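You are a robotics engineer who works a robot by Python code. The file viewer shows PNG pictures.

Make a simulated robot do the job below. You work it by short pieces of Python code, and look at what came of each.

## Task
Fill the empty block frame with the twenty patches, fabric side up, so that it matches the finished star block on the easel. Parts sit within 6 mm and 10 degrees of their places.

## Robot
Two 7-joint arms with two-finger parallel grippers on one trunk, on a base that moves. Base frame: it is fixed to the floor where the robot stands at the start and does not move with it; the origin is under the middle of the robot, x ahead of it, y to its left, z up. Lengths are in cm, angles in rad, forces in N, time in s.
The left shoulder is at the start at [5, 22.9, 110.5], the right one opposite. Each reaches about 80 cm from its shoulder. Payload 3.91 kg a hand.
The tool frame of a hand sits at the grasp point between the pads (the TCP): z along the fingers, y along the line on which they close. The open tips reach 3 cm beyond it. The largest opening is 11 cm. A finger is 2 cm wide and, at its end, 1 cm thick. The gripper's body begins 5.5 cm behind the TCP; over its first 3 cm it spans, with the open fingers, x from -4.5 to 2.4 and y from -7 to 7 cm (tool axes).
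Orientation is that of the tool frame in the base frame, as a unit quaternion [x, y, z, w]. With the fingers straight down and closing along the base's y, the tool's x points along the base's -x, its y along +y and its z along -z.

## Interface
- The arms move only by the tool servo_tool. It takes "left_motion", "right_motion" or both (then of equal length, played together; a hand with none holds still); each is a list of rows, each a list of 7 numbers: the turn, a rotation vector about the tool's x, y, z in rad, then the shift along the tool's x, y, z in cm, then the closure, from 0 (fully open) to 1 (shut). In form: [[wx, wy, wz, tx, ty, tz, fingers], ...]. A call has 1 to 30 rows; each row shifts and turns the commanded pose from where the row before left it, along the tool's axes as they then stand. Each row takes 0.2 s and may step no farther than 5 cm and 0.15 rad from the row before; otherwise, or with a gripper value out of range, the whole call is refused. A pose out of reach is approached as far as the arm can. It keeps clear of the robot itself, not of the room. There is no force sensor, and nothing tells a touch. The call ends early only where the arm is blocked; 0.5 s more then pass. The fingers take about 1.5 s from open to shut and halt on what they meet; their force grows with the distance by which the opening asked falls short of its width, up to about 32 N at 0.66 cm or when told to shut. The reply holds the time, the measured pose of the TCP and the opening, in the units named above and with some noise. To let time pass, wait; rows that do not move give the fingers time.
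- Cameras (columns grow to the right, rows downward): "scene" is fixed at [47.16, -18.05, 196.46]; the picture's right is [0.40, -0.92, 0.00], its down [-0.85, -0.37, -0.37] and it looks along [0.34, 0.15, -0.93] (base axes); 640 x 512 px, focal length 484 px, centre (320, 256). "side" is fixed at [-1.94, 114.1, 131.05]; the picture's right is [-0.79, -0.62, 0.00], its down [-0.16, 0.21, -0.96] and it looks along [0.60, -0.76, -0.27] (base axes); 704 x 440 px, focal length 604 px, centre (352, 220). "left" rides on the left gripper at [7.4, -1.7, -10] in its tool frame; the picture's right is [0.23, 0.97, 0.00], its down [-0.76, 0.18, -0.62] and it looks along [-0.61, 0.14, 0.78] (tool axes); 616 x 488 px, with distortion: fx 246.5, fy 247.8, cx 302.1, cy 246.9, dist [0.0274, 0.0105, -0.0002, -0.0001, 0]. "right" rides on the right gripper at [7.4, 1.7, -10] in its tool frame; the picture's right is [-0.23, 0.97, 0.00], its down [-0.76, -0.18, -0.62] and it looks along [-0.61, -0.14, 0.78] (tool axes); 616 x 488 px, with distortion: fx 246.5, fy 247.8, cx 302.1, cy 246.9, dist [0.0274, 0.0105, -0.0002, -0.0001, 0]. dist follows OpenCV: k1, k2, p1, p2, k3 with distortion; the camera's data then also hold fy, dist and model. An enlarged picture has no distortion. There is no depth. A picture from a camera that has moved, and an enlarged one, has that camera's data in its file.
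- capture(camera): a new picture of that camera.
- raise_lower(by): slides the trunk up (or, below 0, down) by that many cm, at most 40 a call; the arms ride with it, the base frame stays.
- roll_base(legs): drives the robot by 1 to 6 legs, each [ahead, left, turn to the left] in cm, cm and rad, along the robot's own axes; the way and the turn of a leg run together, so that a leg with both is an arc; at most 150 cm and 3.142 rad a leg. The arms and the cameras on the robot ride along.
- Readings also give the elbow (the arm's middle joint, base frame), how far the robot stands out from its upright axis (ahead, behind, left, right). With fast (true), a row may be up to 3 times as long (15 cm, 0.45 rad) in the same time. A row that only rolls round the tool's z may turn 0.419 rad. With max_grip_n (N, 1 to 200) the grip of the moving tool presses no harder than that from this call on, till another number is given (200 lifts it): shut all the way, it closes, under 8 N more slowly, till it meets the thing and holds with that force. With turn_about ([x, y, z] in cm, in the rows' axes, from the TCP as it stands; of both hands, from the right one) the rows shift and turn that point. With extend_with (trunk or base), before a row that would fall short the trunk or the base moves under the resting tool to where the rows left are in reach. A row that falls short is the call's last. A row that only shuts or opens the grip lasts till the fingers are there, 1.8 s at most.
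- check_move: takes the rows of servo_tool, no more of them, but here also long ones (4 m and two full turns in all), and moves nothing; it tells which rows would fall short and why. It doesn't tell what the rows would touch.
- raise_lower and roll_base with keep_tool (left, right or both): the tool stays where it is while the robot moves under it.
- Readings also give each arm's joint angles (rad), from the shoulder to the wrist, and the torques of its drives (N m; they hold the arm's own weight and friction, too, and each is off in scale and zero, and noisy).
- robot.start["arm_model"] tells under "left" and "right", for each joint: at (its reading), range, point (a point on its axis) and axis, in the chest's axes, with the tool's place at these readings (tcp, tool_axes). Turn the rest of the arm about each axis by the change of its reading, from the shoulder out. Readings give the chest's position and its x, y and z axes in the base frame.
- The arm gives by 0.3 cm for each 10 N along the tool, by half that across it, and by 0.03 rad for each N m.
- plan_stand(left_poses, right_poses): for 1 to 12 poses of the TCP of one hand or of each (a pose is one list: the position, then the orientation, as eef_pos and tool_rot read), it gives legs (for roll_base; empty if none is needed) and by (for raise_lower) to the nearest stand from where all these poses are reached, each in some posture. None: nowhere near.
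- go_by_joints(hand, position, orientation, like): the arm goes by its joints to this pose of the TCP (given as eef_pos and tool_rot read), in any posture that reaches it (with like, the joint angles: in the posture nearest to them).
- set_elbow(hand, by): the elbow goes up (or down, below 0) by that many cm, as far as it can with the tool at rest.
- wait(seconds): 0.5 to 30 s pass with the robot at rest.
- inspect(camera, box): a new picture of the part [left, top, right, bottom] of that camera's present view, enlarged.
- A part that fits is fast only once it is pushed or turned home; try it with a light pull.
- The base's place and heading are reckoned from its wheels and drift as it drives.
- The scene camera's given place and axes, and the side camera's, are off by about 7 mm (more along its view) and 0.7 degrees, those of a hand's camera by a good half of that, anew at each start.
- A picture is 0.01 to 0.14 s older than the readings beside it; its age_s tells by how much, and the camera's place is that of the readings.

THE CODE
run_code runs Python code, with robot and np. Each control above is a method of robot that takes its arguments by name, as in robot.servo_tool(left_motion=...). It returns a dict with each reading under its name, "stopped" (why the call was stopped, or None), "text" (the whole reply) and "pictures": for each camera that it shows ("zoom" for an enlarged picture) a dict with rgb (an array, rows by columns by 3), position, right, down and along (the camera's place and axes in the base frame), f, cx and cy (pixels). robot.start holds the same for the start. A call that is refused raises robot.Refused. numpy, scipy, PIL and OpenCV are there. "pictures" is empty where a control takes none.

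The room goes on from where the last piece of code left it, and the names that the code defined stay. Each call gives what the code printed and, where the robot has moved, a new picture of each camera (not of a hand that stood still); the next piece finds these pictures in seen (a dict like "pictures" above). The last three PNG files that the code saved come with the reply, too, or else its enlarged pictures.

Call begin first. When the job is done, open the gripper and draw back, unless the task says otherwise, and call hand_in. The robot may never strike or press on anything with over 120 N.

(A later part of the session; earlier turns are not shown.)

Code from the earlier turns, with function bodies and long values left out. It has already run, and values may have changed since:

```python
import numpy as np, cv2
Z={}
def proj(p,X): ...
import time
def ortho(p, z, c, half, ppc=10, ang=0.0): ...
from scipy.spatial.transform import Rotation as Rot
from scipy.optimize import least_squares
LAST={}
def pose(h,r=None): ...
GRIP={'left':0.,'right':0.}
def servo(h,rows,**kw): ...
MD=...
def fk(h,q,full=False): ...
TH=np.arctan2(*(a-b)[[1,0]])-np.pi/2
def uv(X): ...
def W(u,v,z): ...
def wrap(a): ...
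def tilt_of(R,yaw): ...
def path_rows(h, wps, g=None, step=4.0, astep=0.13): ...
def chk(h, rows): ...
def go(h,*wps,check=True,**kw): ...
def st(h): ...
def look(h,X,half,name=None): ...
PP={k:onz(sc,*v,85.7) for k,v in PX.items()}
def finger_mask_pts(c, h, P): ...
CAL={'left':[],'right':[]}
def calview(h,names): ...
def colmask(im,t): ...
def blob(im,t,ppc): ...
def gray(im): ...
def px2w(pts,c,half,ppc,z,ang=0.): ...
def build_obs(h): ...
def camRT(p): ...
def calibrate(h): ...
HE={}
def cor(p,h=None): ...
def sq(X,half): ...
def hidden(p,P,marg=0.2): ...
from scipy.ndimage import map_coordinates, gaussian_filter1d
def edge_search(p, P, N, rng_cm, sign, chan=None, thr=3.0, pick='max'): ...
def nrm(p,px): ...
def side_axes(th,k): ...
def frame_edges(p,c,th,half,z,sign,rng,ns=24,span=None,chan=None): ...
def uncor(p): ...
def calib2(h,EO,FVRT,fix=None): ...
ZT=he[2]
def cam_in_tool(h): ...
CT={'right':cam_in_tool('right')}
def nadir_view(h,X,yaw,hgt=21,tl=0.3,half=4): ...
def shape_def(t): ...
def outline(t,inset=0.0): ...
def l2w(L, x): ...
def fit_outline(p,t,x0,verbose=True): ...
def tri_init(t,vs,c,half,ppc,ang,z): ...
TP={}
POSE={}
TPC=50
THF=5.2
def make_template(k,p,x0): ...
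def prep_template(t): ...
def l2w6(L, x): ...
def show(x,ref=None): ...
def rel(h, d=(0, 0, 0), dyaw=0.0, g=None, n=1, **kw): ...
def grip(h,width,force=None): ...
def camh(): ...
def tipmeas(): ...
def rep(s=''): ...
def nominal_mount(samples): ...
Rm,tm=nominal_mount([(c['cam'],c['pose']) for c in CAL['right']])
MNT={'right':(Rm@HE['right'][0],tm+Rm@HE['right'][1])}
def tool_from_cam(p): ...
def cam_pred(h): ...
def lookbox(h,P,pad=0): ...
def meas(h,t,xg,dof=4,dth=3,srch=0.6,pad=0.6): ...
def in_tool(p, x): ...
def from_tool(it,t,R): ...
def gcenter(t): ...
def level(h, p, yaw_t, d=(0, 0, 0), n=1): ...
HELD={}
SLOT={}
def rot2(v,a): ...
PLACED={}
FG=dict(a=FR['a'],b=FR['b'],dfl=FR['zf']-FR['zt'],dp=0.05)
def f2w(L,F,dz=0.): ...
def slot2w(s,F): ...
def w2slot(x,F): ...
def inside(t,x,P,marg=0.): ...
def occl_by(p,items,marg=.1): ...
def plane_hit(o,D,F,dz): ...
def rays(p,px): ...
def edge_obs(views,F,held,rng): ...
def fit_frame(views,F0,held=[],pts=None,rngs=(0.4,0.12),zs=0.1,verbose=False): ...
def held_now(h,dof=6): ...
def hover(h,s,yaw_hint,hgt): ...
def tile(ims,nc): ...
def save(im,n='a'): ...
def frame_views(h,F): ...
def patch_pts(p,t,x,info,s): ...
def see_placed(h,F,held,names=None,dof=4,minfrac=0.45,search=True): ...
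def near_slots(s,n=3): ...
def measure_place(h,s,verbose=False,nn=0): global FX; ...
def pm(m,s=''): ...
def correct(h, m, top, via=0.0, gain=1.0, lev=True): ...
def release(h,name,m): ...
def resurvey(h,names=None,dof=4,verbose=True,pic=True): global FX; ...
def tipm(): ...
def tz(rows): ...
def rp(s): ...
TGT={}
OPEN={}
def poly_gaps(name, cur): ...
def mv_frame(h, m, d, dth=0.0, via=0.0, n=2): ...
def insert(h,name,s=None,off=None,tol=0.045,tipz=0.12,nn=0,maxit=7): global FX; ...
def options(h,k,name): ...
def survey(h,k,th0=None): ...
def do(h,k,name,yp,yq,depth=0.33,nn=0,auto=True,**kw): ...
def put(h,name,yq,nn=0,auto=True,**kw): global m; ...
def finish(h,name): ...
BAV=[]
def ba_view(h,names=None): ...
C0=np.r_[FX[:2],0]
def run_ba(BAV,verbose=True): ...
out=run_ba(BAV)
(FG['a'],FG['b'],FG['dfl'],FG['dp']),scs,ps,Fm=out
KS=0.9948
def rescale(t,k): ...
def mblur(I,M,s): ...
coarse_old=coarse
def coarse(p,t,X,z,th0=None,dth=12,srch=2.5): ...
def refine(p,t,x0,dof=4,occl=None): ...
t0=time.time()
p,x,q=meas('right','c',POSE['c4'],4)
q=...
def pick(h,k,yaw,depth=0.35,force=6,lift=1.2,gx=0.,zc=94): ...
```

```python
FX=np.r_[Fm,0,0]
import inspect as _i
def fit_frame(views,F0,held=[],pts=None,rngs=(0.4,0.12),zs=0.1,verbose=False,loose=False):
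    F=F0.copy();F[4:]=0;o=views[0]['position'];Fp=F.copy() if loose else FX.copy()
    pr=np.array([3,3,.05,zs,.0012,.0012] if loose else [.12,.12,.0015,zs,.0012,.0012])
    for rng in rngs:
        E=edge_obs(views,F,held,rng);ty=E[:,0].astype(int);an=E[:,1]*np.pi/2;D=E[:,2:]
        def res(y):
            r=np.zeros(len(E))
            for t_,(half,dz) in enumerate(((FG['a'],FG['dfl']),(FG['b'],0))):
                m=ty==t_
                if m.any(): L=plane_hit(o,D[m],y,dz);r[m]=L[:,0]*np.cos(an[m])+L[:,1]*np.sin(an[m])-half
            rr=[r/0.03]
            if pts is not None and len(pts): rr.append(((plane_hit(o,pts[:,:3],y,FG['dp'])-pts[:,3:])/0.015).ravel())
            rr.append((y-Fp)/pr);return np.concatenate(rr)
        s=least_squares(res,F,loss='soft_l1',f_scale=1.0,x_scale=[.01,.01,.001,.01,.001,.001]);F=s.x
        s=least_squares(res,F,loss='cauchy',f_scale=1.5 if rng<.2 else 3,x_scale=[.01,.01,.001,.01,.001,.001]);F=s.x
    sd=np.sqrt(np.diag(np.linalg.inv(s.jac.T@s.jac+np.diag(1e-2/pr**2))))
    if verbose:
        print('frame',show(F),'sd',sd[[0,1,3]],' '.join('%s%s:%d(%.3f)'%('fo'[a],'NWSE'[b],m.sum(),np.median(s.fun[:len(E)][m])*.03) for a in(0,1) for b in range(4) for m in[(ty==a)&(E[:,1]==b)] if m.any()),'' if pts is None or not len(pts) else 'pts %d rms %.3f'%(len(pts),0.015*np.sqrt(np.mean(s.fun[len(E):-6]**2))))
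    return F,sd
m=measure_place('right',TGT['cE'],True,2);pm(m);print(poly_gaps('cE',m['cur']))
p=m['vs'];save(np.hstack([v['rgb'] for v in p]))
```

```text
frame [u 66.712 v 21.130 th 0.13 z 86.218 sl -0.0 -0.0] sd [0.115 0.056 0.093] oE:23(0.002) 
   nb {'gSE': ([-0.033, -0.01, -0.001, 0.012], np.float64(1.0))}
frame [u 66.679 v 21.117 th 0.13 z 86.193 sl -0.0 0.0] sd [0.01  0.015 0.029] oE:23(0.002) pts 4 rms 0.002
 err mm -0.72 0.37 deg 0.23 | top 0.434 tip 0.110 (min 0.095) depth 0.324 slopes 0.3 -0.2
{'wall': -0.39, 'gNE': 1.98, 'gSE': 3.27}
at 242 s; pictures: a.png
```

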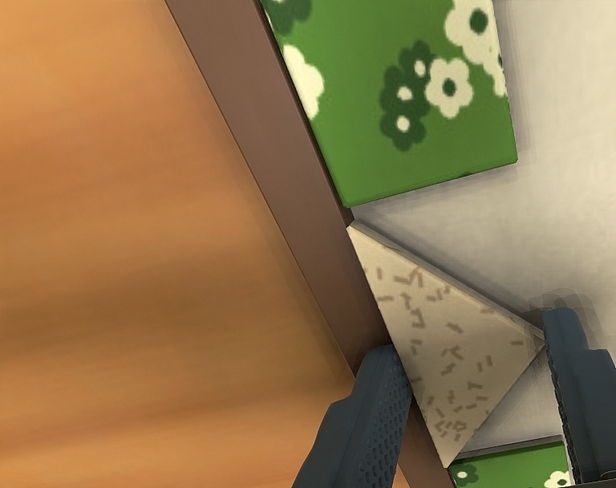

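```python
def home(h,name,m,s=None,tol=0.045,tipz=0.12,nn=2,maxit=7,offs=None,c=None):
    s=TGT[name] if s is None else s
    if offs is None: c=np.zeros(4);offs=[np.r_[m['cur'][:2],m['tip'],s[2]-m['e'][2]]]
    d0=m['depth'];sl0=m['sl']
    for i in range(maxit+1):
        if abs(m['depth']-d0)>0.07 or np.abs(m['sl']-sl0).max()>2.5: print('patch moved in the grip');return m,False
        if np.abs(m['e'][:2]).max()<tol+0.004*i and abs(m['e'][2])<.009 and 0.02<m['tip']<tipz+.14: print('   gaps',poly_gaps(name,m['cur']));return m,True
        if i==maxit: break
        w=np.array([.5,.7,.85,1.])[-len(offs[-4:]):];d=np.r_[s[:2],tipz,s[2]]-(np.array(offs[-4:]).T@w)/w.sum()-c
        if abs(m['e'][2])<0.006: d[3]=0
        mv_frame(h,m,d[:3],d[3],0.15 if np.linalg.norm(d[:3])<.13 else 0);c=c+d
        m=measure_place(h,s,False,nn);offs.append(np.r_[m['cur'][:2],m['tip'],s[2]-m['e'][2]]-c);pm(m,'home ')
    return m,False
def insert(h,name,s=None,off=None,tol=0.045,tipz=0.12,nn=2,maxit=7):
    s=TGT[name] if s is None else s;off=OPEN[name] if off is None else np.array(off)
    m=measure_place(h,s,True,nn);pm(m,'start')
    if m['sd'][:2].max()>0.05: print('frame poorly seen');return m,False
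    correct(h,dict(m,e=m['e']+np.r_[off,0]),1.2)
    c=np.zeros(4);offs=[];d0=m['depth'];sl0=m['sl']
    def note(tag):
        m=measure_place(h,s,False,nn);offs.append(np.r_[m['cur'][:2],m['tip'],s[2]-m['e'][2]]-c);pm(m,tag);return m
    def aim(m,xy,z,via=0.):
        nonlocal c
        d=np.r_[xy,z,s[2]]-np.mean(offs[-4:],0)-c
        if abs(m['e'][2])<0.006: d[3]=0
        mv_frame(h,m,d[:3],d[3],via);c=c+d
    m=note('hover')
    aim(m,s[:2]+off,1.1-m['depth'],via=.15);m=note('hover')
    aim(m,s[:2]+off,tipz+.04);m=note('in   ');print('   gaps',poly_gaps(name,m['cur']))
    if abs(m['depth']-d0)>0.07 or np.abs(m['sl']-sl0).max()>2.5: print('patch moved in the grip');return m,False
    return home(h,name,m,s,tol,tipz,nn,maxit,offs,c)
def resurvey(h,names=None,dof=4,verbose=True):
    global FX
    vs=frame_views(h,FX);F,sd=fit_frame(vs,FX,[],verbose=verbose)
    good=sd[:2].max()<0.025
    sp=see_placed(h,F,[],names,dof)
    if not good:
        pts=[patch_pts(v[0],k[0],v[1],v[4],PLACED[k]) for k,v in sp.items() if v[2]>0.93 and k!=NEW[0]]
        if pts: F,sd=fit_frame(vs,F,[],np.vstack(pts),rngs=(.12,),verbose=verbose)
    else: FX[:4]=0.75*FX[:4]+0.25*F[:4]
    for k,(p,x,q,fr,info) in sp.items():
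        c=w2slot(x,F);flat=abs(c[3]-FG['dp'])<0.08 and np.abs(x[4:]).max()<0.02
        if flat and q>0.93:
            pt=patch_pts(p,k[0],x,info,np.zeros(3));A=pt[:,3:];B=plane_hit(p['position'],pt[:,:3],F,FG['dp'])
            c[:2]=B.mean(0)-rot2(A.mean(0),c[2])
        d=c[:3]-SLOT[k];mv=c[:3]-PLACED[k]
        print('%-4s off mm %5.2f %5.2f deg %5.2f | top %.3f | moved %5.2f %5.2f %5.2f | q %.3f vis %.2f'%(k,d[0]*10,d[1]*10,np.degrees(wrap(d[2])),c[3]-FG['dp'],mv[0]*10,mv[1]*10,np.degrees(wrap(mv[2])),q,fr),'slopes %s'%np.degrees(x[4:6]).round(1) if dof==6 else '','' if flat else 'NOT FLAT')
        if q>0.93 and sd[:2].max()<0.03: PLACED[k]=c[:3]
    return sp,F,vs
NEW=[None]
def finish(h,name):
    a=m['p']['rgb'];NEW[0]=name;release(h,name,m);rel(h,(0,0,3),n=2);sp,F,vs=resurvey(h,near_slots(TGT[name],5),dof=6)
    p=lookbox(h,sq(np.r_[slot2w(TGT[name],F)[:2],F[3]],5.5));save(np.hstack([a,p['rgb']]))
def do(h,k,name,yp,yq,depth=0.33,nn=2,auto=True,**kw):
    pp=pick(h,k,yp,depth);it=HELD[h]['it']
    if np.abs(np.degrees([it[1][2],it[2][2]])).max()>2.5 or not 0.18<3-it[0][2]<0.55: print('bad grip');save(pp['rgb']);return
    return put(h,name,yq,nn,auto,**kw)
m,good=home('right','cE',m)
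if good: finish('right','cE')
```

```text
home  err mm 0.09 -0.22 deg 0.25 | top 0.430 tip 0.102 (min 0.091) depth 0.328 slopes 0.2 -0.1
   gaps {'wall': 0.18, 'gNE': 2.76, 'gSE': 2.45}
frame [u 66.657 v 21.067 th 0.06 z 86.193 sl -0.0 0.0] sd [0.009 0.008 0.007] fN:34(0.000) fW:47(-0.001) oW:40(-0.000) oE:67(0.001) 
cE   off mm -0.20 -0.05 deg -0.20 | top -0.147 | moved -0.11  0.23  0.04 | q 0.992 vis 1.00 slopes [-0.1  0.1] NOT FLAT
gSE  off mm -0.63 -0.20 deg -0.07 | top 0.024 | moved -0.15 -0.02  0.04 | q 0.998 vis 0.93 slopes [ 0.6 -0.7] 
gNE  off mm  0.48 -0.46 deg -0.07 | top 0.008 | moved -0.02  0.01 -0.02 | q 0.999 vis 1.00 slopes [-0.1 -0.1]
at 246 s; pictures: scene, right, side, a.png
```

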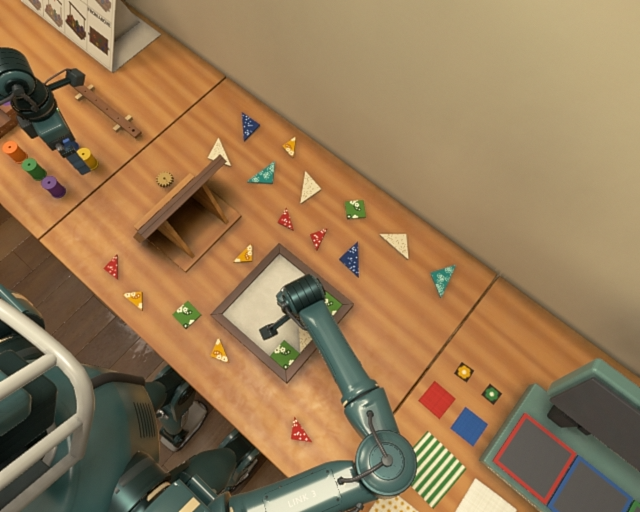

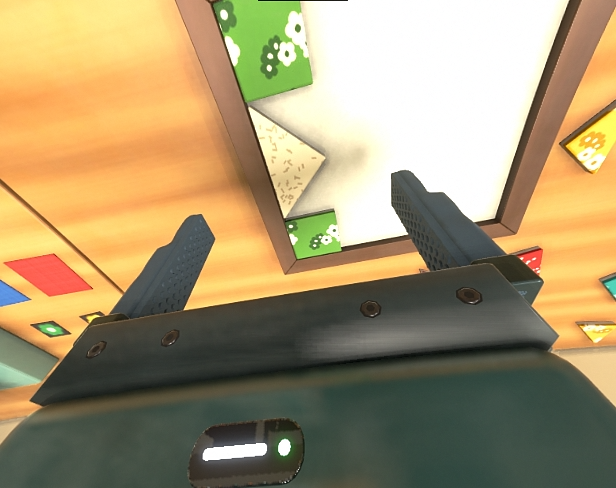

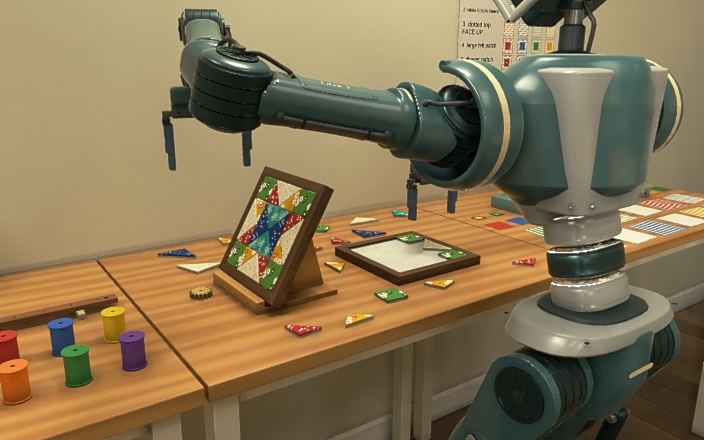

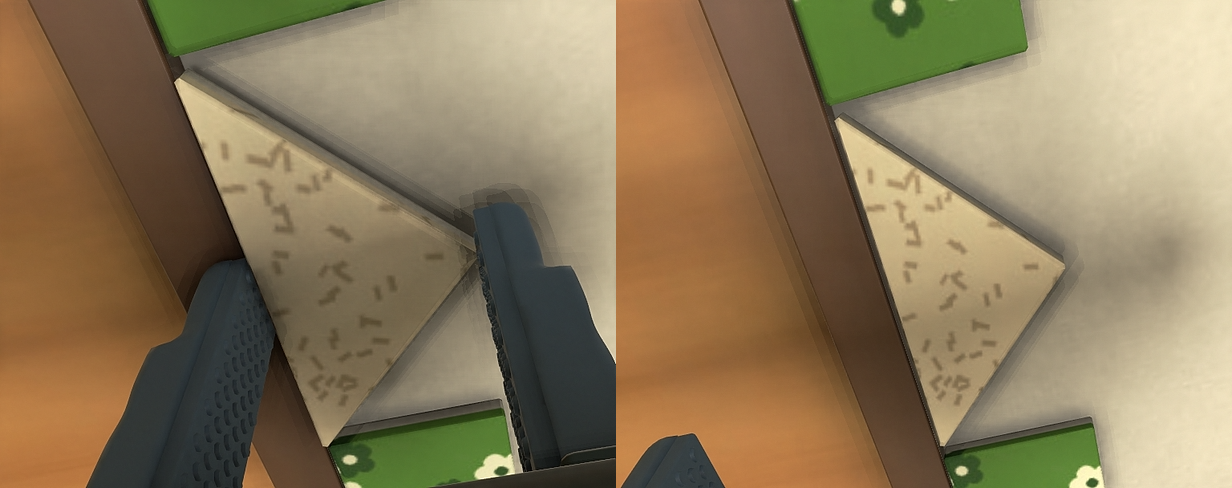

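```python
for du,dv,z,y in [(0,-5,96,0),(0,-5,95,-1.57),(0,-5,96,-3.14),(0,-3,96,-4.5)]:
    go('right',(C0+W(du,dv,z),y));ba_view('right')
def apply_ba():
    global FX
    g,scs,ps,Fm=run_ba(BAV)
    k=10.022/g[0];FG['a'],FG['b'],FG['dfl'],FG['dp']=g*k
    for t,v in scs.items(): rescale(t,v*k)
    for n,v in ps.items(): PLACED[n]=v*[k,k,1]
    print(FG,{t:round(TP[t]['scale'],4) for t in TP})
apply_ba()
for i,c in enumerate(CAL['right']):
    ks=[k for k in c['views'] if k in('g4','g3','r4','y3')]
    if len(ks)<2: continue
    o=[]
    for k in ks:
        pp=cor(c['views'][k]);x0={'g4':np.r_[W(63.68,1.07,0)[:2],TH+np.radians(-150.2),ZT],'g3':np.r_[W(47.2,14.9,0)[:2],TH+np.radians(-109.15),ZT]}.get(k,POSE.get(k))
        x4,q,fr,_=refine(pp,k[0],coarse(pp,k[0],x0,ZT,x0[2],2,.5)[0],4);o.append('%s z %.3f (h %.1f q %.3f)'%(k,x4[3],pp['position'][2]-x4[3],q))
    print(i,o)
save(np.zeros((8,8,3),np.uint8),'n')
```

```text
187 ['gNE', 'gSE', 'cE']
189 ['cE']
244 ['gNE', 'gSE', 'cE']
164 ['gNE', 'gSE', 'cE']
a b dfl dp [10.014 11.955 -0.724  0.029] [0.032 0.038 0.005 0.004] scale {'c': np.float64(0.9906), 'g': np.float64(0.9992)} [0.003 0.003] rms 0.34966476151852777
cE [-0.71  0.19 -0.2 ]
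gNE [ 0.45 -0.4  -0.04]
gSE [-0.42 -0.12 -0.1 ]
[u 66.710 v 21.146 th 0.10 z 86.242]
{'a': np.float64(10.022), 'b': np.float64(11.964657405148152), 'dfl': np.float64(-0.7243253138928527), 'dp': np.float64(0.02934056996243442)} {'g': np.float64(0.9951), 'c': np.float64(0.9868), 'b': np.float64(0.9943), 'y': np.float64(0.9934), 'r': np.float64(0.9975)}
0 ['g4 z 84.982 (h 21.1 q 0.998)', 'r4 z 84.961 (h 21.1 q 0.999)']
2 ['g4 z 84.885 (h 29.1 q 0.998)', 'r4 z 84.838 (h 29.1 q 1.000)']
3 ['g4 z 84.880 (h 23.2 q 0.998)', 'g3 z 84.857 (h 23.2 q 0.995)', 'r4 z 84.863 (h 23.2 q 0.999)']
4 ['r4 z 84.844 (h 29.0 q 1.000)', 'y3 z 84.851 (h 29.0 q 0.996)']
7 ['g4 z 84.820 (h 29.1 q 0.404)', 'y3 z 84.816 (h 29.1 q 0.993)']
11 ['g4 z 84.918 (h 25.1 q 0.999)', 'r4 z 84.896 (h 25.1 q 0.999)']
12 ['g4 z 84.934 (h 29.2 q 0.999)', 'r4 z 84.906 (h 29.2 q 0.999)']
14 ['g3 z 84.834 (h 20.5 q 0.996)', 'r4 z 84.751 (h 20.6 q 0.999)']
at 255 s; pictures: scene, right, side, n.png
```

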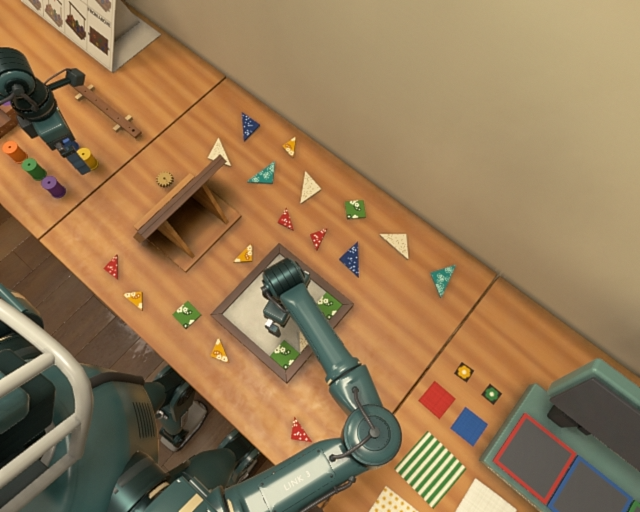

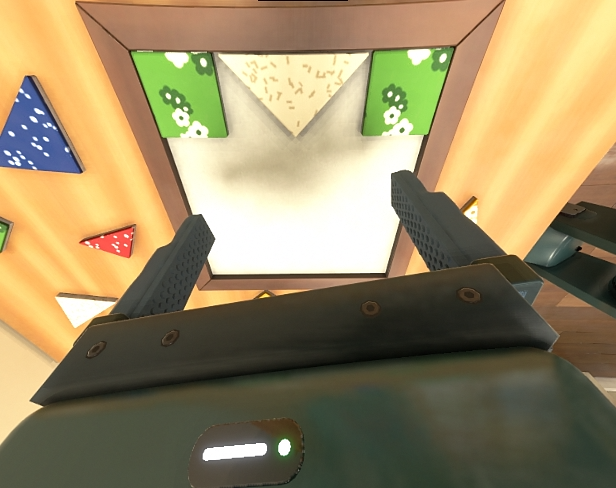

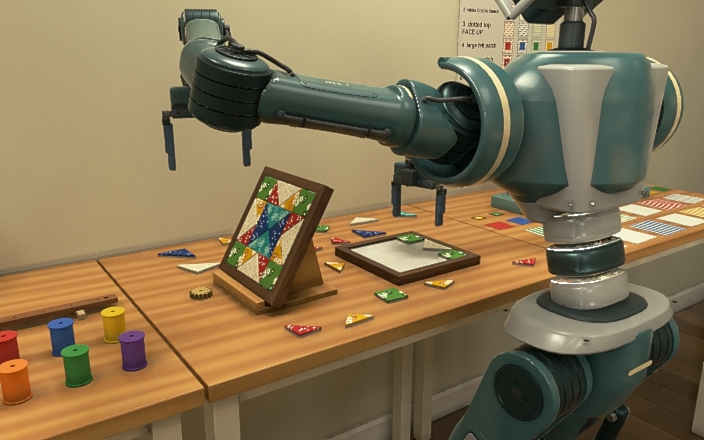

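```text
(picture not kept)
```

```python
rescale('r',0.999);rescale('y',0.9992);ZT=84.87
for k in POSE: POSE[k][3]=ZT
for k in PP: PP[k][2]=ZT
from scipy.optimize import minimize
def tpoly(k,s):
    P=l2w(outline(k[0],.05),np.r_[s[:3],0])[:,:2];Q=[]
    for i in range(len(P)):
        for j in(-1,1):
            d=P[(i+j)%len(P)]-P[i];Q.append(P[i]+d/np.linalg.norm(d)*.05)
    return np.array(Q)
def retarget(verbose=True):
    free=[k for k in SLOT if k not in PLACED];cur={k:(PLACED[k][:3] if k in PLACED else SLOT[k]) for k in SLOT};C=[];ks=list(SLOT)
    for i,a in enumerate(ks):
        A=tpoly(a,cur[a]);An=l2w(outline(a[0]),np.r_[SLOT[a],0])[:,:2]
        if a in free:
            for j in range(4):
                n=rot2([1,0],j*np.pi/2);cnt=(An@n>9.99).sum()
                if cnt: C.append((a,None,n,FG['a']-(A@n).max(),0.45 if cnt>1 else .15))
        for b in ks[i+1:]:
            if a not in free and b not in free: continue
            Bn=l2w(outline(b[0]),np.r_[SLOT[b],0])[:,:2];B=tpoly(b,cur[b])
            ax=[rot2([1,0],q+SLOT[a][2]) for q in shape_def(a[0])[1]]+[-rot2([1,0],q+SLOT[b][2]) for q in shape_def(b[0])[1]]
            A0=tpoly(a,SLOT[a]);B0=tpoly(b,SLOT[b]);n=max(ax,key=lambda n:(B0@n).min()-(A0@n).max());g0=(B0@n).min()-(A0@n).max()
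            if g0>0.3 or np.min(np.linalg.norm(An[:,None]-Bn[None],axis=2))>.01: continue
            t=np.array([-n[1],n[0]]);ea=An[An@n>(An@n).max()-.01]@t;eb=Bn[Bn@n<(Bn@n).min()+.01]@t
            shared=min(ea.max(),eb.max())-max(ea.min(),eb.min())>1
            if not shared: continue
            C.append((a,b,n,(B@n).min()-(A@n).max(),2.0 if a[0] in'bt' and b[0] in 'bt' else 1.3 if a[0] in 'bt' or b[0] in 'bt' else 1.))
    ix={k:i for i,k in enumerate(free)};Mx=np.zeros((len(C),2*len(free)));g=np.array([c[3] for c in C]);w=np.array([c[4] for c in C])
    for r,(a,b,n,_,_) in enumerate(C):
        if a in ix: Mx[r,2*ix[a]:2*ix[a]+2]-=n
        if b in ix: Mx[r,2*ix[b]:2*ix[b]+2]+=n
    def f(x):
        G=g+Mx@x;e=0.01;Gc=np.maximum(G,e);return -(w*(np.log(Gc)+(G-Gc)/e)).sum()+2*x@x,-Mx.T@(w/Gc)+4*x
    x=minimize(f,np.zeros(2*len(free)),jac=True,method='BFGS').x;G=g+Mx@x
    for k in free: TGT[k]=SLOT[k]+np.r_[x[2*ix[k]:2*ix[k]+2],0]
    if verbose: print('targets mm',{k:(x[2*ix[k]:2*ix[k]+2]*10).round(1).tolist() for k in free},'min gap',(G[w>=1].min()*10).round(2))
retarget()
do('right','g2','gSW',-3.213,-3.139)
retarget()
do('right','y3','yE',-1.991,-2.354)
```

```text
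targets mm {'cN': [0.4, -0.1], 'tN': [0.5, 0.2], 'rN': [0.7, -0.0], 'yN': [0.8, -0.2], 'cW': [0.0, 0.4], 'bW': [0.0, 0.4], 'rW': [0.0, 0.7], 'yW': [-0.0, 0.7], 'cS': [-0.5, 0.0], 'tS': [-0.4, 0.2], 'rS': [-0.7, 0.0], 'yS': [-0.7, 0.0], 'bE': [0.0, 0.1], 'rE': [0.0, -0.5], 'yE': [-0.5, 0.0], 'gNW': [0.2, 0.2], 'gSW': [-0.2, 0.2]} min gap 0.63
before grip: centre in tool [0.008 0.094] depth 0.254 q 0.996
held: open 4.86 4.86 centre [ 0.027 -0.004] depth 0.282 yaw in hand -0.09 slopes [-0.078  0.126] q 0.995
frame [u 66.698 v 21.035 th 0.12 z 86.221 sl -0.0 -0.0] sd [0.022 0.021 0.036] fW:23(0.002) fS:20(-0.003) oW:25(-0.001) oS:58(0.001) 
   nb {'gSE': ([0.024, -0.005, 0.0, 0.045], np.float64(1.0))}
frame [u 66.720 v 21.022 th 0.12 z 86.256 sl 0.0 -0.0] sd [0.007 0.009 0.011] fW:23(0.005) fS:20(-0.001) oW:25(-0.002) oS:58(-0.001) pts 4 rms 0.003
start err mm -1.25 0.39 deg 0.06 | top 1.603 tip 1.322 (min 1.318) depth 0.281 slopes 0.1 -0.3
hover err mm -1.21 0.63 deg 0.12 | top 1.287 tip 1.009 (min 1.008) depth 0.278 slopes 0.1 -0.1
hover err mm -1.70 1.25 deg 0.10 | top 1.167 tip 0.889 (min 0.888) depth 0.278 slopes 0.1 -0.1
in    err mm -0.75 0.30 deg 0.09 | top 0.461 tip 0.184 (min 0.182) depth 0.276 slopes 0.1 -0.2
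   gaps {'wall': 0.75}
home  err mm -0.77 0.35 deg 0.09 | top 0.365 tip 0.087 (min 0.086) depth 0.278 slopes 0.2 -0.2
home  err mm 0.20 0.25 deg 0.12 | top 0.405 tip 0.128 (min 0.127) depth 0.277 slopes 0.1 -0.1
   gaps {'wall': 0.24}
frame [u 66.641 v 21.059 th 0.13 z 86.247 sl -0.0 0.0] sd [0.006 0.008 0.012] fW:22(0.000) fS:32(0.001) oW:38(0.001) oS:67(-0.000) oE:23(0.000) 
gSW  off mm -0.51 -0.07 deg -0.15 | top 0.032 | moved -0.13 -0.00 -0.03 | q 0.997 vis 1.00 slopes [0. 0.] 
gSE  off mm -0.47 -0.41 deg -0.09 | top 0.003 | moved  0.00 -0.22  0.01 | q 0.998 vis 1.00 slopes [ 0.1 -0. ] 
targets mm {'cN': [0.4, -0.1], 'tN': [0.4, 0.2], 'rN': [0.7, -0.0], 'yN': [0.7, -0.2], 'cW': [-0.1, 0.4], 'bW': [0.1, 0.4], 'rW': [-0.2, 0.7], 'yW': [-0.0, 0.7], 'cS': [-0.5, -0.2], 'tS': [-0.3, 0.2], 'rS': [-0.6, -0.2], 'yS': [-0.6, -0.3], 'bE': [0.1, 0.1], 'rE': [0.0, -0.5], 'yE': [-0.5, 0.0], 'gNW': [0.2, 0.2]} min gap 0.63
before grip: centre in tool [ 0.088 -0.047] depth 0.297 q 0.994
held: open 3.32 3.32 centre [ 0.049 -0.013] depth 0.270 yaw in hand -90.20 slopes [-0.158 -0.226] q 0.995
frame [u 66.845 v 21.157 th 0.05 z 86.311 sl -0.0 -0.0] sd [0.051 0.025 0.049] fS:24(-0.003) oS:31(0.001) oE:33(-0.000) 
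   nb {'cE': ([-0.029, -0.023, 0.0, -0.019], np.float64(0.99)), 'gSE': ([-0.026, 0.001, -0.0, -0.012], np.float64(1.0))}
frame [u 66.824 v 21.142 th -0.01 z 86.289 sl -0.0 -0.0] sd [0.011 0.009 0.012] fS:24(-0.007) oS:31(0.003) oE:33(-0.002) pts 8 rms 0.005
start err mm 0.24 -2.06 deg -0.53 | top 1.623 tip 1.334 (min 1.328) depth 0.289 slopes 0.1 0.3
hover err mm -1.05 -1.33 deg 0.04 | top 1.191 tip 0.906 (min 0.902) depth 0.285 slopes 0.2 0.3
hover err mm -0.33 -1.98 deg 0.01 | top 1.170 tip 0.885 (min 0.881) depth 0.285 slopes 0.1 0.3
in    err mm -0.43 -2.00 deg 0.00 | top 0.524 tip 0.227 (min 0.222) depth 0.297 slopes 0.1 0.2
   gaps {'wall': 3.89, 'gSE': 1.24, 'cE': 1.65}
home  err mm 0.28 -0.38 deg 0.00 | top 0.457 tip 0.172 (min 0.163) depth 0.286 slopes -0.0 0.3
   gaps {'wall': 2.26, 'gSE': 0.53, 'cE': 1.0}
frame [u 66.646 v 21.081 th 0.12 z 86.201 sl -0.1 -0.2] sd [0.007 0.011 0.012] fW:5(-0.004) fS:32(-0.001) oW:18(0.001) oS:76(-0.001) oE:68(0.001) 
yE   off mm -0.93  0.67 deg -0.06 | top -0.008 | moved -0.11  0.28 -0.06 | q 0.996 vis 1.00 slopes [0.2 0.4] 
cE   off mm -0.65  0.05 deg -0.19 | top -0.015 | moved  0.06 -0.07  0.01 | q 0.993 vis 1.00 slopes [-0.3  0.1] 
gSE  off mm -0.43 -0.27 deg -0.06 | top -0.005 | moved  0.04  0.13  0.03 | q 0.997 vis 1.00 slopes [ 0.  -0.2] 
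gNE  off mm  0.53 -0.47 deg  0.09 | top 0.022 | moved  0.02 -0.01  0.14 | q 0.999 vis 0.55 slopes [-0.   0.3] 
gSW  off mm -0.58  0.02 deg -0.07 | top 0.022 | moved -0.08  0.09  0.08 | q 0.998 vis 1.00 slopes [-0.2 -0.2]
at 293 s; pictures: scene, right, side, a.png
```

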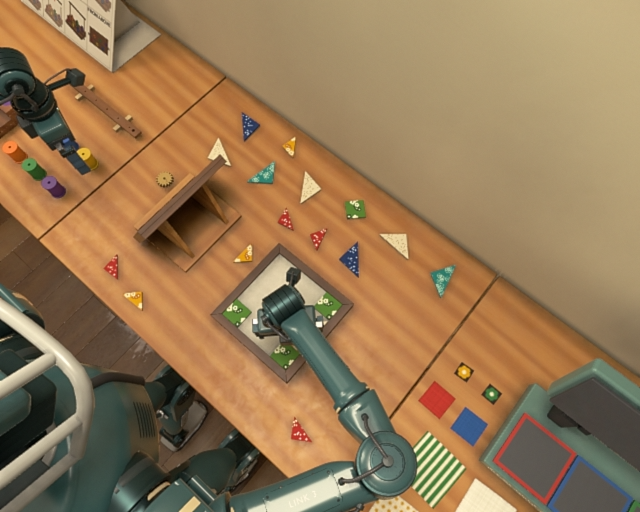

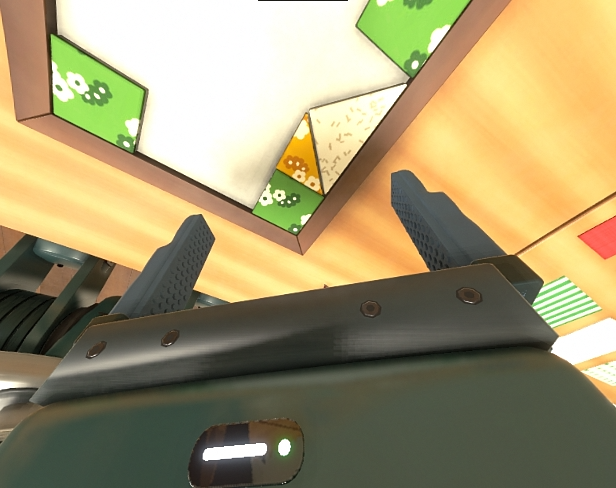

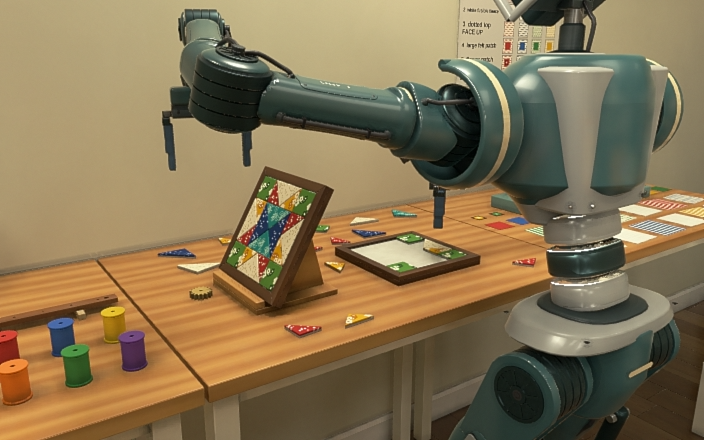

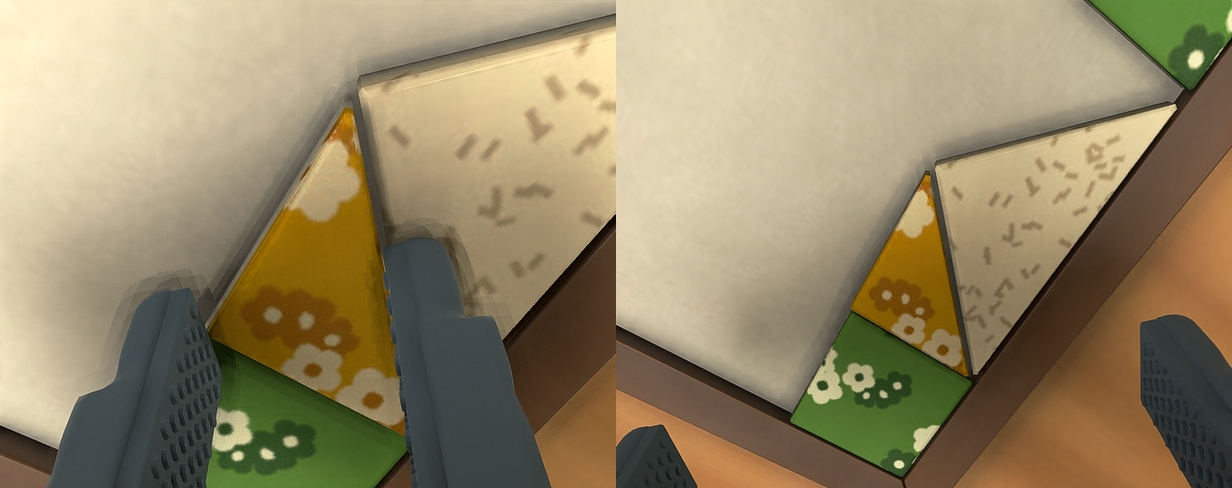

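```python
retarget(False)
TGT['rE'][1]-=0.02
do('right','r4','rE',-1.791,-3.925)
```

```text
before grip: centre in tool [ 0.133 -0.016] depth 0.288 q 0.998
held: open 3.3 3.3 centre [ 0.138 -0.008] depth 0.318 yaw in hand -90.03 slopes [-0.03   0.135] q 0.998
frame [u 66.735 v 21.103 th 0.10 z 86.209 sl -0.0 0.0] sd [0.037 0.117 0.042] fN:43(0.000) oN:58(-0.000) 
   nb {'cE': ([-0.005, 0.0, -0.0, -0.009], np.float64(0.99)), 'gNE': ([0.002, -0.011, -0.002, 0.011], np.float64(1.0))}
frame [u 66.736 v 21.098 th 0.09 z 86.208 sl -0.0 -0.0] sd [0.005 0.006 0.015] fN:43(-0.000) oN:58(-0.000) pts 8 rms 0.002
start err mm 2.08 -1.30 deg -0.15 | top 1.793 tip 1.499 (min 1.487) depth 0.293 slopes 0.5 0.2
hover err mm 0.76 -0.48 deg -0.07 | top 1.246 tip 0.945 (min 0.934) depth 0.301 slopes 0.4 -0.1
hover err mm 0.40 -2.12 deg -0.11 | top 1.009 tip 0.710 (min 0.700) depth 0.300 slopes 0.2 -0.3
in    err mm 0.38 -2.00 deg -0.14 | top 0.467 tip 0.168 (min 0.157) depth 0.299 slopes 0.3 -0.2
   gaps {'wall': 3.5, 'gNE': 1.87, 'cE': 1.96, 'yE': 2.99}
home  err mm -0.24 0.18 deg -0.13 | top 0.457 tip 0.155 (min 0.143) depth 0.302 slopes 0.3 -0.3
   gaps {'wall': 1.33, 'gNE': 1.26, 'cE': 0.88, 'yE': 3.73}
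frame [u 66.586 v 21.152 th 0.11 z 86.294 sl 0.0 0.0] sd [0.011 0.024 0.012] fN:24(-0.003) fW:10(0.000) fS:12(0.001) oN:48(0.001) 
rE   off mm  0.36 -0.51 deg  0.11 | top -0.013 | moved  0.23  0.06 -0.01 | q 0.999 vis 1.00 slopes [0.1 0.1] 
cE   off mm -0.58  0.20 deg -0.26 | top -0.003 | moved  0.07  0.15 -0.06 | q 0.992 vis 0.96 slopes [ 0.1 -0.1] 
gNE  off mm  0.57 -0.45 deg -0.03 | top -0.042 | moved  0.04  0.02 -0.12 | q 0.999 vis 1.00 slopes [-0.2  0.2] 
yE   off mm -0.84  0.79 deg -0.05 | top -0.020 | moved  0.08  0.12  0.01 | q 0.993 vis 0.90 slopes [0.2 0.1] 
at 314 s; pictures: scene, right, side, a.png
```

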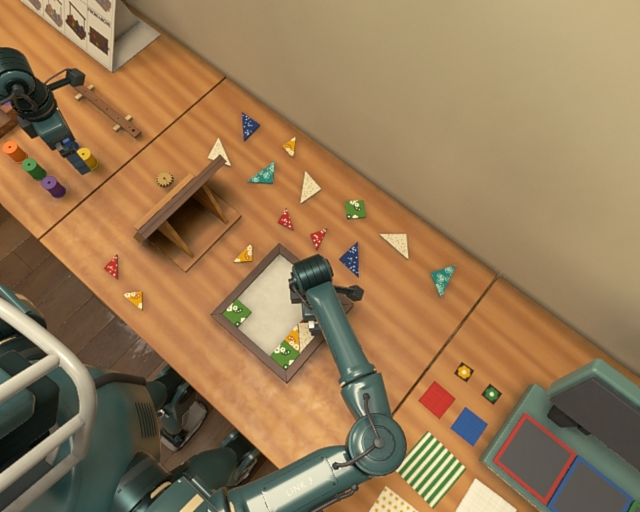

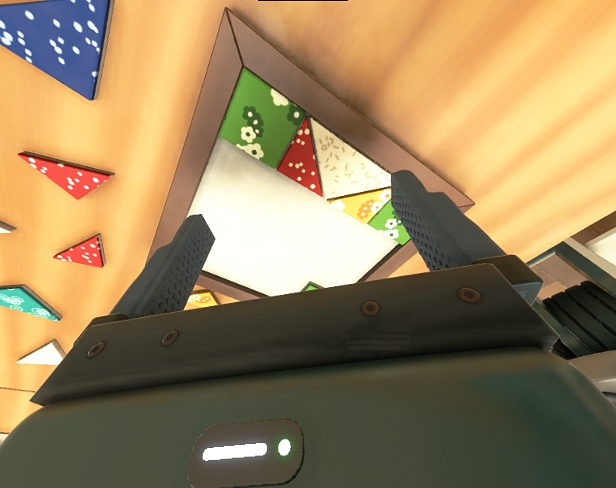

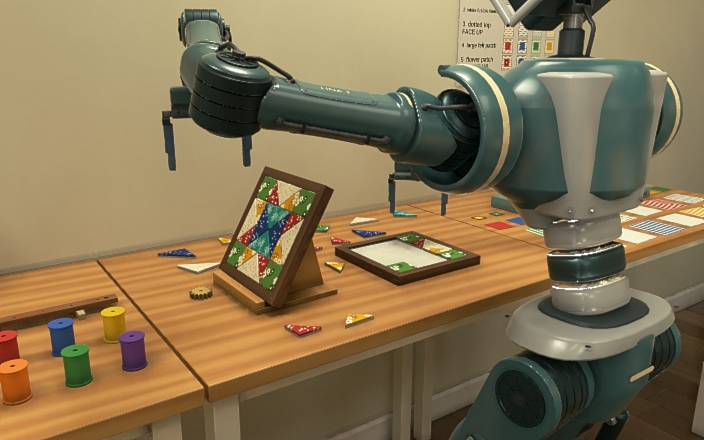

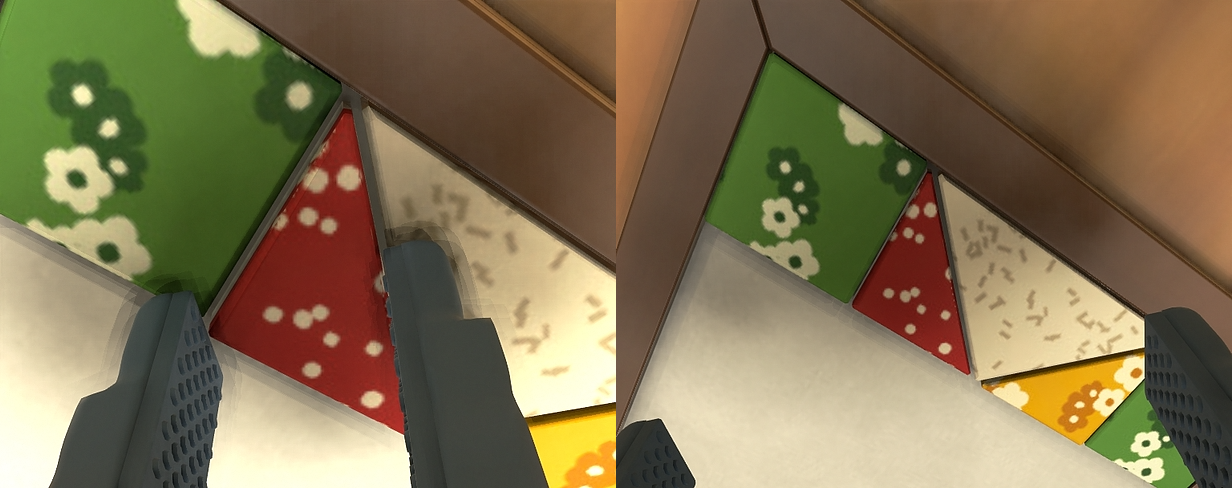

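```python
from scipy.spatial import cKDTree
def w2f(P,F): 
    d=np.atleast_2d(P)[:,:2]-F[:2];c,s=np.cos(F[2]),np.sin(F[2]);return np.c_[d[:,0]*c+d[:,1]*s,-d[:,0]*s+d[:,1]*c,np.atleast_2d(P)[:,2]]
prof=np.array([(44.9,84),(44.9,85.2),(46.85,105.9),(48.7,107.1),(63,87),(63,84)]);ep=[]
for i in range(len(prof)-1):
    for s in np.linspace(0,1,int(np.linalg.norm(prof[i+1]-prof[i]))+2):
        v_,z_=prof[i]*(1-s)+prof[i+1]*s
        ep+=[W(u_,v_,z_) for u_ in np.linspace(56.1,79.9,25)]
        ep+=[W(u_,v_,zz) for u_ in(56.1,79.9) for zz in np.arange(85,z_,1.5)]
EASEL=cKDTree(w2f(np.array(ep),FX));WALLX=w2f(W(107.6,22,0),FX)[0,0]
def chest(): return np.array(LAST['chest position']),np.array(LAST['chest axes']).T
def ik_step(h,q,p,R,ch=None):
    c,A=ch or chest();p=A.T@(p-c);R=A.T@R;q=np.array(q,float)
    for it in range(30):
        t,Rt,pts,axs=fk(h,q,True);e=np.r_[(p-t)/30,Rot.from_matrix(R@Rt.T).as_rotvec()]
        if np.abs(e).max()<1e-4: break
        J=np.r_[np.cross(axs,t-pts).T/30,axs.T];dq=J.T@np.linalg.solve(J@J.T+1e-3*np.eye(6),e);q=np.clip(q+dq*min(1,.3/np.abs(dq).max()),MD[h]['rng'][:,0],MD[h]['rng'][:,1])
    return q,np.abs(e).max()
def clear(h,q,ch=None):
    c,A=ch or chest();t,R,pts,_=fk(h,q,True);t=c+A@t;R=A@R;pts=c+pts@A.T;S=[]
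    seg=lambda a,b,r,n:[(a+(b-a)*s,r,n) for s in np.linspace(0,1,12)]
    S+=seg(pts[1],pts[3],5.5,'upper')+[(pts[3],8.,'elbow')]+seg(pts[3],pts[5],4.8,'fore')+[(pts[5],5.8,'wrist')]+seg(pts[5],t-R[:,2]*10,4.5,'hand')
    sg=1 if h=='right' else -1;w=LAST[h+'_opening']/2
    S+=seg(t+R@[-1,-5,-7.5],t+R@[-1,5,-7.5],3.3,'body')+[(t+R@[8.3,1.7*sg,-11],2.8,'cam')]+seg(t+R@[0,w+.7,-5],t+R@[0,w+.3,2],1.3,'finger')+seg(t+R@[0,-w-.7,-5],t+R@[0,-w-.3,2],1.3,'finger')
    P=w2f(np.array([s[0] for s in S]),FX);r=np.array([s[1] for s in S]);d=EASEL.query(P)[0]-r;i=d.argmin();dw=WALLX-P[:,0]-r;j=dw.argmin()
    return (round(d[i],1),'easel-'+S[i][2]) if d[i]<dw[j] else (round(dw[j],1),'wall-'+S[j][2])
def predict(h,rows):
    p,R=pose(h);q=LAST[h+'_joint angles'];out=[]
    for r in rows:
        p=p+R@np.array(r[3:6]);R=R@Rot.from_rotvec(r[:3]).as_matrix();q,e=ik_step(h,q,p,R);out.append(clear(h,q))
    return out
def sgo(h,*wps,lim=2.0,**kw):
    rows=path_rows(h,wps,**kw);t=chk(h,rows)
    if 'every row' not in t: raise RuntimeError(t)
    pr=predict(h,rows);i=0;mn=(99,)
    if min(pr)[0]<lim-1: raise RuntimeError('too near: %s'%(min(pr),))
    while i<len(rows):
        pr=predict(h,rows[i:i+8]);n=8 if min(pr)[0]>10 else 4 if min(pr[:4])[0]>6 else 2 if min(pr[:2])[0]>4 else 1
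        if min(pr[:n])[0]<lim: raise RuntimeError('too near: %s'%(min(pr[:n]),))
        r=servo(h,rows[i:i+n]);i+=n;mn=min(mn,clear(h,LAST[h+'_joint angles']))
        if r.get('bad'): raise RuntimeError('move fell short')
    return mn
go('right',(W(66,8,103),-3.0),(W(56,-8,106),-2.2));st('right')
Rm_r,tm_r=Rm,tm
Rl,tl=nominal_mount([(robot.start['pictures']['left'],pose('left',robot.start))]+[(robot.capture(camera='left')['pictures']['left'],pose('left'))])
Mir=np.diag([1,-1,1.]);RmL=Mir@Rm@np.diag([-1,1,1.]);print(Rl,RmL)
HE['left']=(np.eye(3),np.zeros(3));MNT['left']=(RmL,np.array([7.4,-1.7,-9.92]));CT['left']=MNT['left'][1]
print(sgo('left',(W(62,55,117),None),(W(60,30,116),None),(W(60,22,104),None)));st('left')
```

```text
right uvz [ 56.126  -7.909 106.   ] yaw -2.1973 tilt mrad [ 2.789 -0.466] open 10.99 q [ 1.635  1.408 -1.464  2.206 -1.459  1.698 -0.127] elb [ 34.293 -28.164 120.81 ] chest z 120.4
[ 7.286 -1.766 -9.957] [0.102 0.021 0.003]
[[ 0.228 -0.763 -0.605]
 [ 0.974  0.178  0.142]
 [-0.001 -0.622  0.783]] [[ 0.227 -0.761 -0.607]
 [ 0.974  0.177  0.141]
 [ 0.    -0.624  0.782]]
(np.float64(6.5), 'easel-finger')
left uvz [ 60.275  22.042 104.03 ] yaw 2.8501 tilt mrad [ 0.007 -4.001] open 10.99 q [ 2.093  0.08  -2.035  1.73  -1.072  1.131  1.108] elb [ 53.863  48.637 134.95 ] chest z 120.11
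at 323 s; pictures: scene, right, left, side
```

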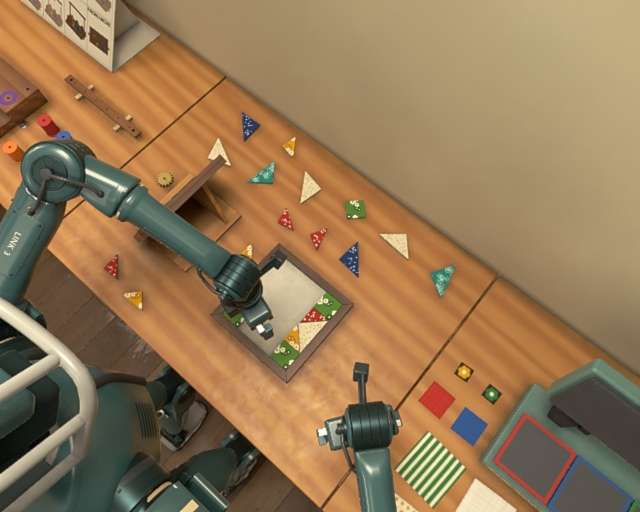

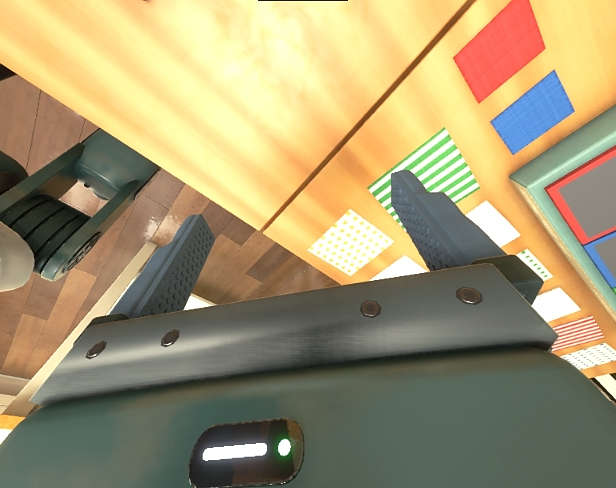

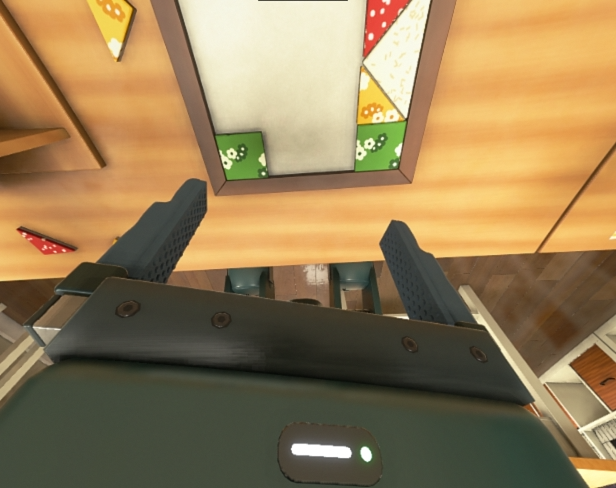

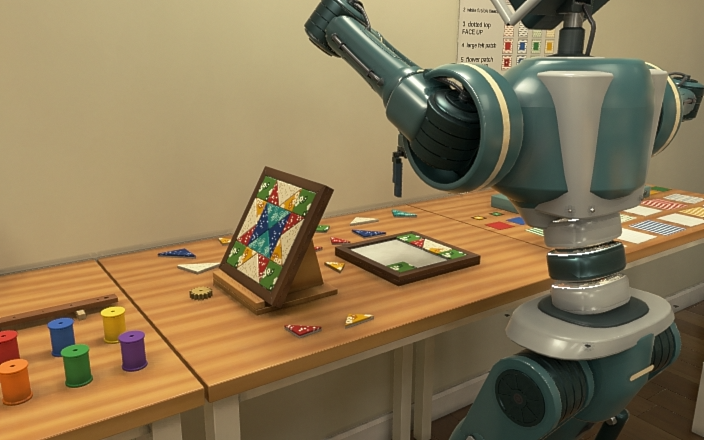

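```python
LC=[]
def lcal():
    h='left';c=cam_pred(h);c['tool']=pose(h);c['open']=LAST[h+'_opening'];pts=[];names=[]
    for k in ('gSW','gSE','gNE','rE'):
        xg=slot2w(PLACED[k],FX)[:4]
        if hidden(c,l2w(outline(k[0],-.3),xg),.3).any(): continue
        p=lookbox(h,l2w(outline(k[0],-1.2),xg));x,q,fr,info=refine(p,k[0],coarse(p,k[0],xg,xg[3],xg[2],2,1.3)[0],6)
        if q<0.97: continue
        pt=patch_pts(p,k[0],x,info,PLACED[k]);d=pt[:,:3]@camRT(p)[0];pts.append(np.c_[d[:,:2]/d[:,2:],f2w(pt[:,3:],FX,FG['dp'])]);names.append(k)
    if pts: LC.append((camRT(p),np.vstack(pts)))
    print(names)
lcal()
for u,v,z,y in [(66,20,102,2.85),(60,24,94,2.85),(64,22,101,1.6),(60,24,95,1.6),(66,20,102,0.5),(64,20,102,4.2),(62,16,96,4.5)]:
    try: print(sgo('left',(W(u,v,z),y)),end=' ');lcal()
    except RuntimeError as e: print(e)
def res(x):
    dR=Rot.from_rotvec(x[:3]).as_matrix();out=[];e=x[9:].reshape(-1,6)
    for ((R,t),pt),ee in zip(LC,e):
        R1=Rot.from_rotvec(ee[:3]).as_matrix()@R;t1=t+ee[3:]+R1@x[3:6]+x[6:9];c=(pt[:,2:]-t1)@(R1@dR);out.append(((c[:,:2]/c[:,2:]-pt[:,:2])/0.0004).ravel())
    return np.concatenate(out+[(e[:,:3]/.0012).ravel(),(e[:,3:]/.06).ravel(),x[6:9]/[.1,.1,.05]])
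s=least_squares(res,np.zeros(9+6*len(LC)),x_scale='jac');x=s.x;print(x[:3]*1000,x[3:6],x[6:9],np.sqrt(np.diag(np.linalg.inv(s.jac.T@s.jac)))[:9],np.sqrt(np.mean(s.fun**2)))
HE['left']=(Rot.from_rotvec(x[:3]).as_matrix(),x[3:6]);MNT['left']=(RmL@HE['left'][0],np.array([7.4,-1.7,-9.92])+RmL@x[3:6]);CT['left']=MNT['left'][1];print(CT)
save(np.zeros((8,8,3),np.uint8),'n')
```

```text
['gSW', 'gSE']
(np.float64(16.5), 'easel-elbow') ['gSE', 'rE']
(np.float64(14.0), 'easel-body') ['gSW']
(np.float64(14.1), 'easel-elbow') ['gSW']
(np.float64(12.4), 'easel-elbow') ['gSW']
(np.float64(12.5), 'easel-elbow') ['gSW', 'gNE', 'rE']
(np.float64(14.4), 'easel-elbow') ['gSE', 'gNE', 'rE']
(np.float64(18.7), 'easel-elbow') ['gSE']
[-1.943  3.286  3.18 ] [ 0.046 -0.21  -0.33 ] [-0.035 -0.028  0.001] [0.002 0.002 0.001 0.049 0.073 0.049 0.025 0.026 0.05 ] 0.4768602265399307
{'right': array([ 7.239,  2.   , -9.99 ]), 'left': array([  7.771,  -1.74 , -10.047])}
at 339 s; pictures: scene, left, side, n.png
```

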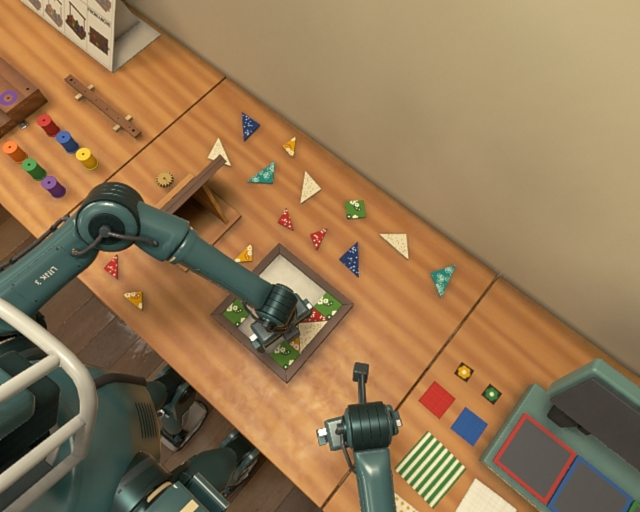

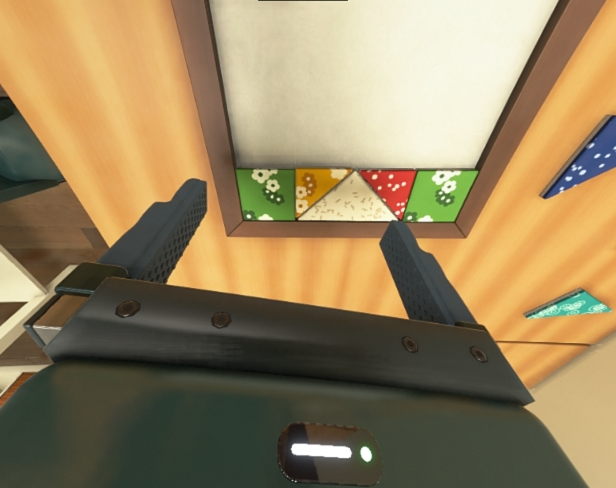

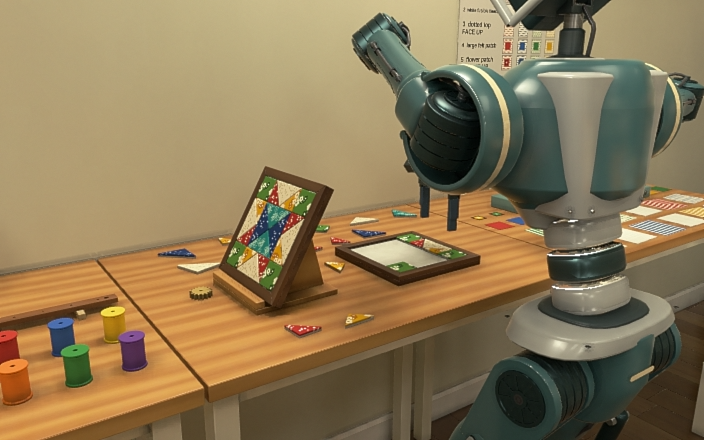

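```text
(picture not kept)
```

```python
print(sgo('left',(W(58,22,101),4.0),(W(48,34,101),1.6),(W(46,48,101),1.6)));st('left')
a=survey('left','y4');b=survey('left','r3')
print(sgo('left',(W(45,60,101),1.6),(W(44,74,100),1.6),(W(41,74,100),4.6)));st('left')
c=cor(robot.capture(camera='left')['pictures']['left'],'left');print(uv(c['position']))
p=cor(robot.inspect(camera='left',box=[140,60,480,330])['pictures']['zoom'],'left');Z['legs']=p;save(p['rgb'])
```

```text
Traceback (most recent call last):
  File "code52", line 1, in <module>
    print(sgo('left',(W(58,22,101),4.0),(W(48,34,101),1.6),(W(46,48,101),1.6)));st('left')
          ~~~^^^^^^^^^^^^^^^^^^^^^^^^^^^^^^^^^^^^^^^^^^^^^^^^^^^^^^^^^^^^^^^^^
  File "code50", line 34, in sgo
    if 'every row' not in t: raise RuntimeError(t)
                             ^^^^^^^^^^^^^^^^^^^^^
RuntimeError: left hand would fall short: row 25, 26, 27 (row 25: joint 4 at its end (1 is at the shoulder); short by 2.5 cm and 0.0 rad; the last pose is in reach with the trunk moved by -15.0 cm; with extend_with the robot looks for a place from which the rows are in reach)
at 339 s; pictures: scene, side
```

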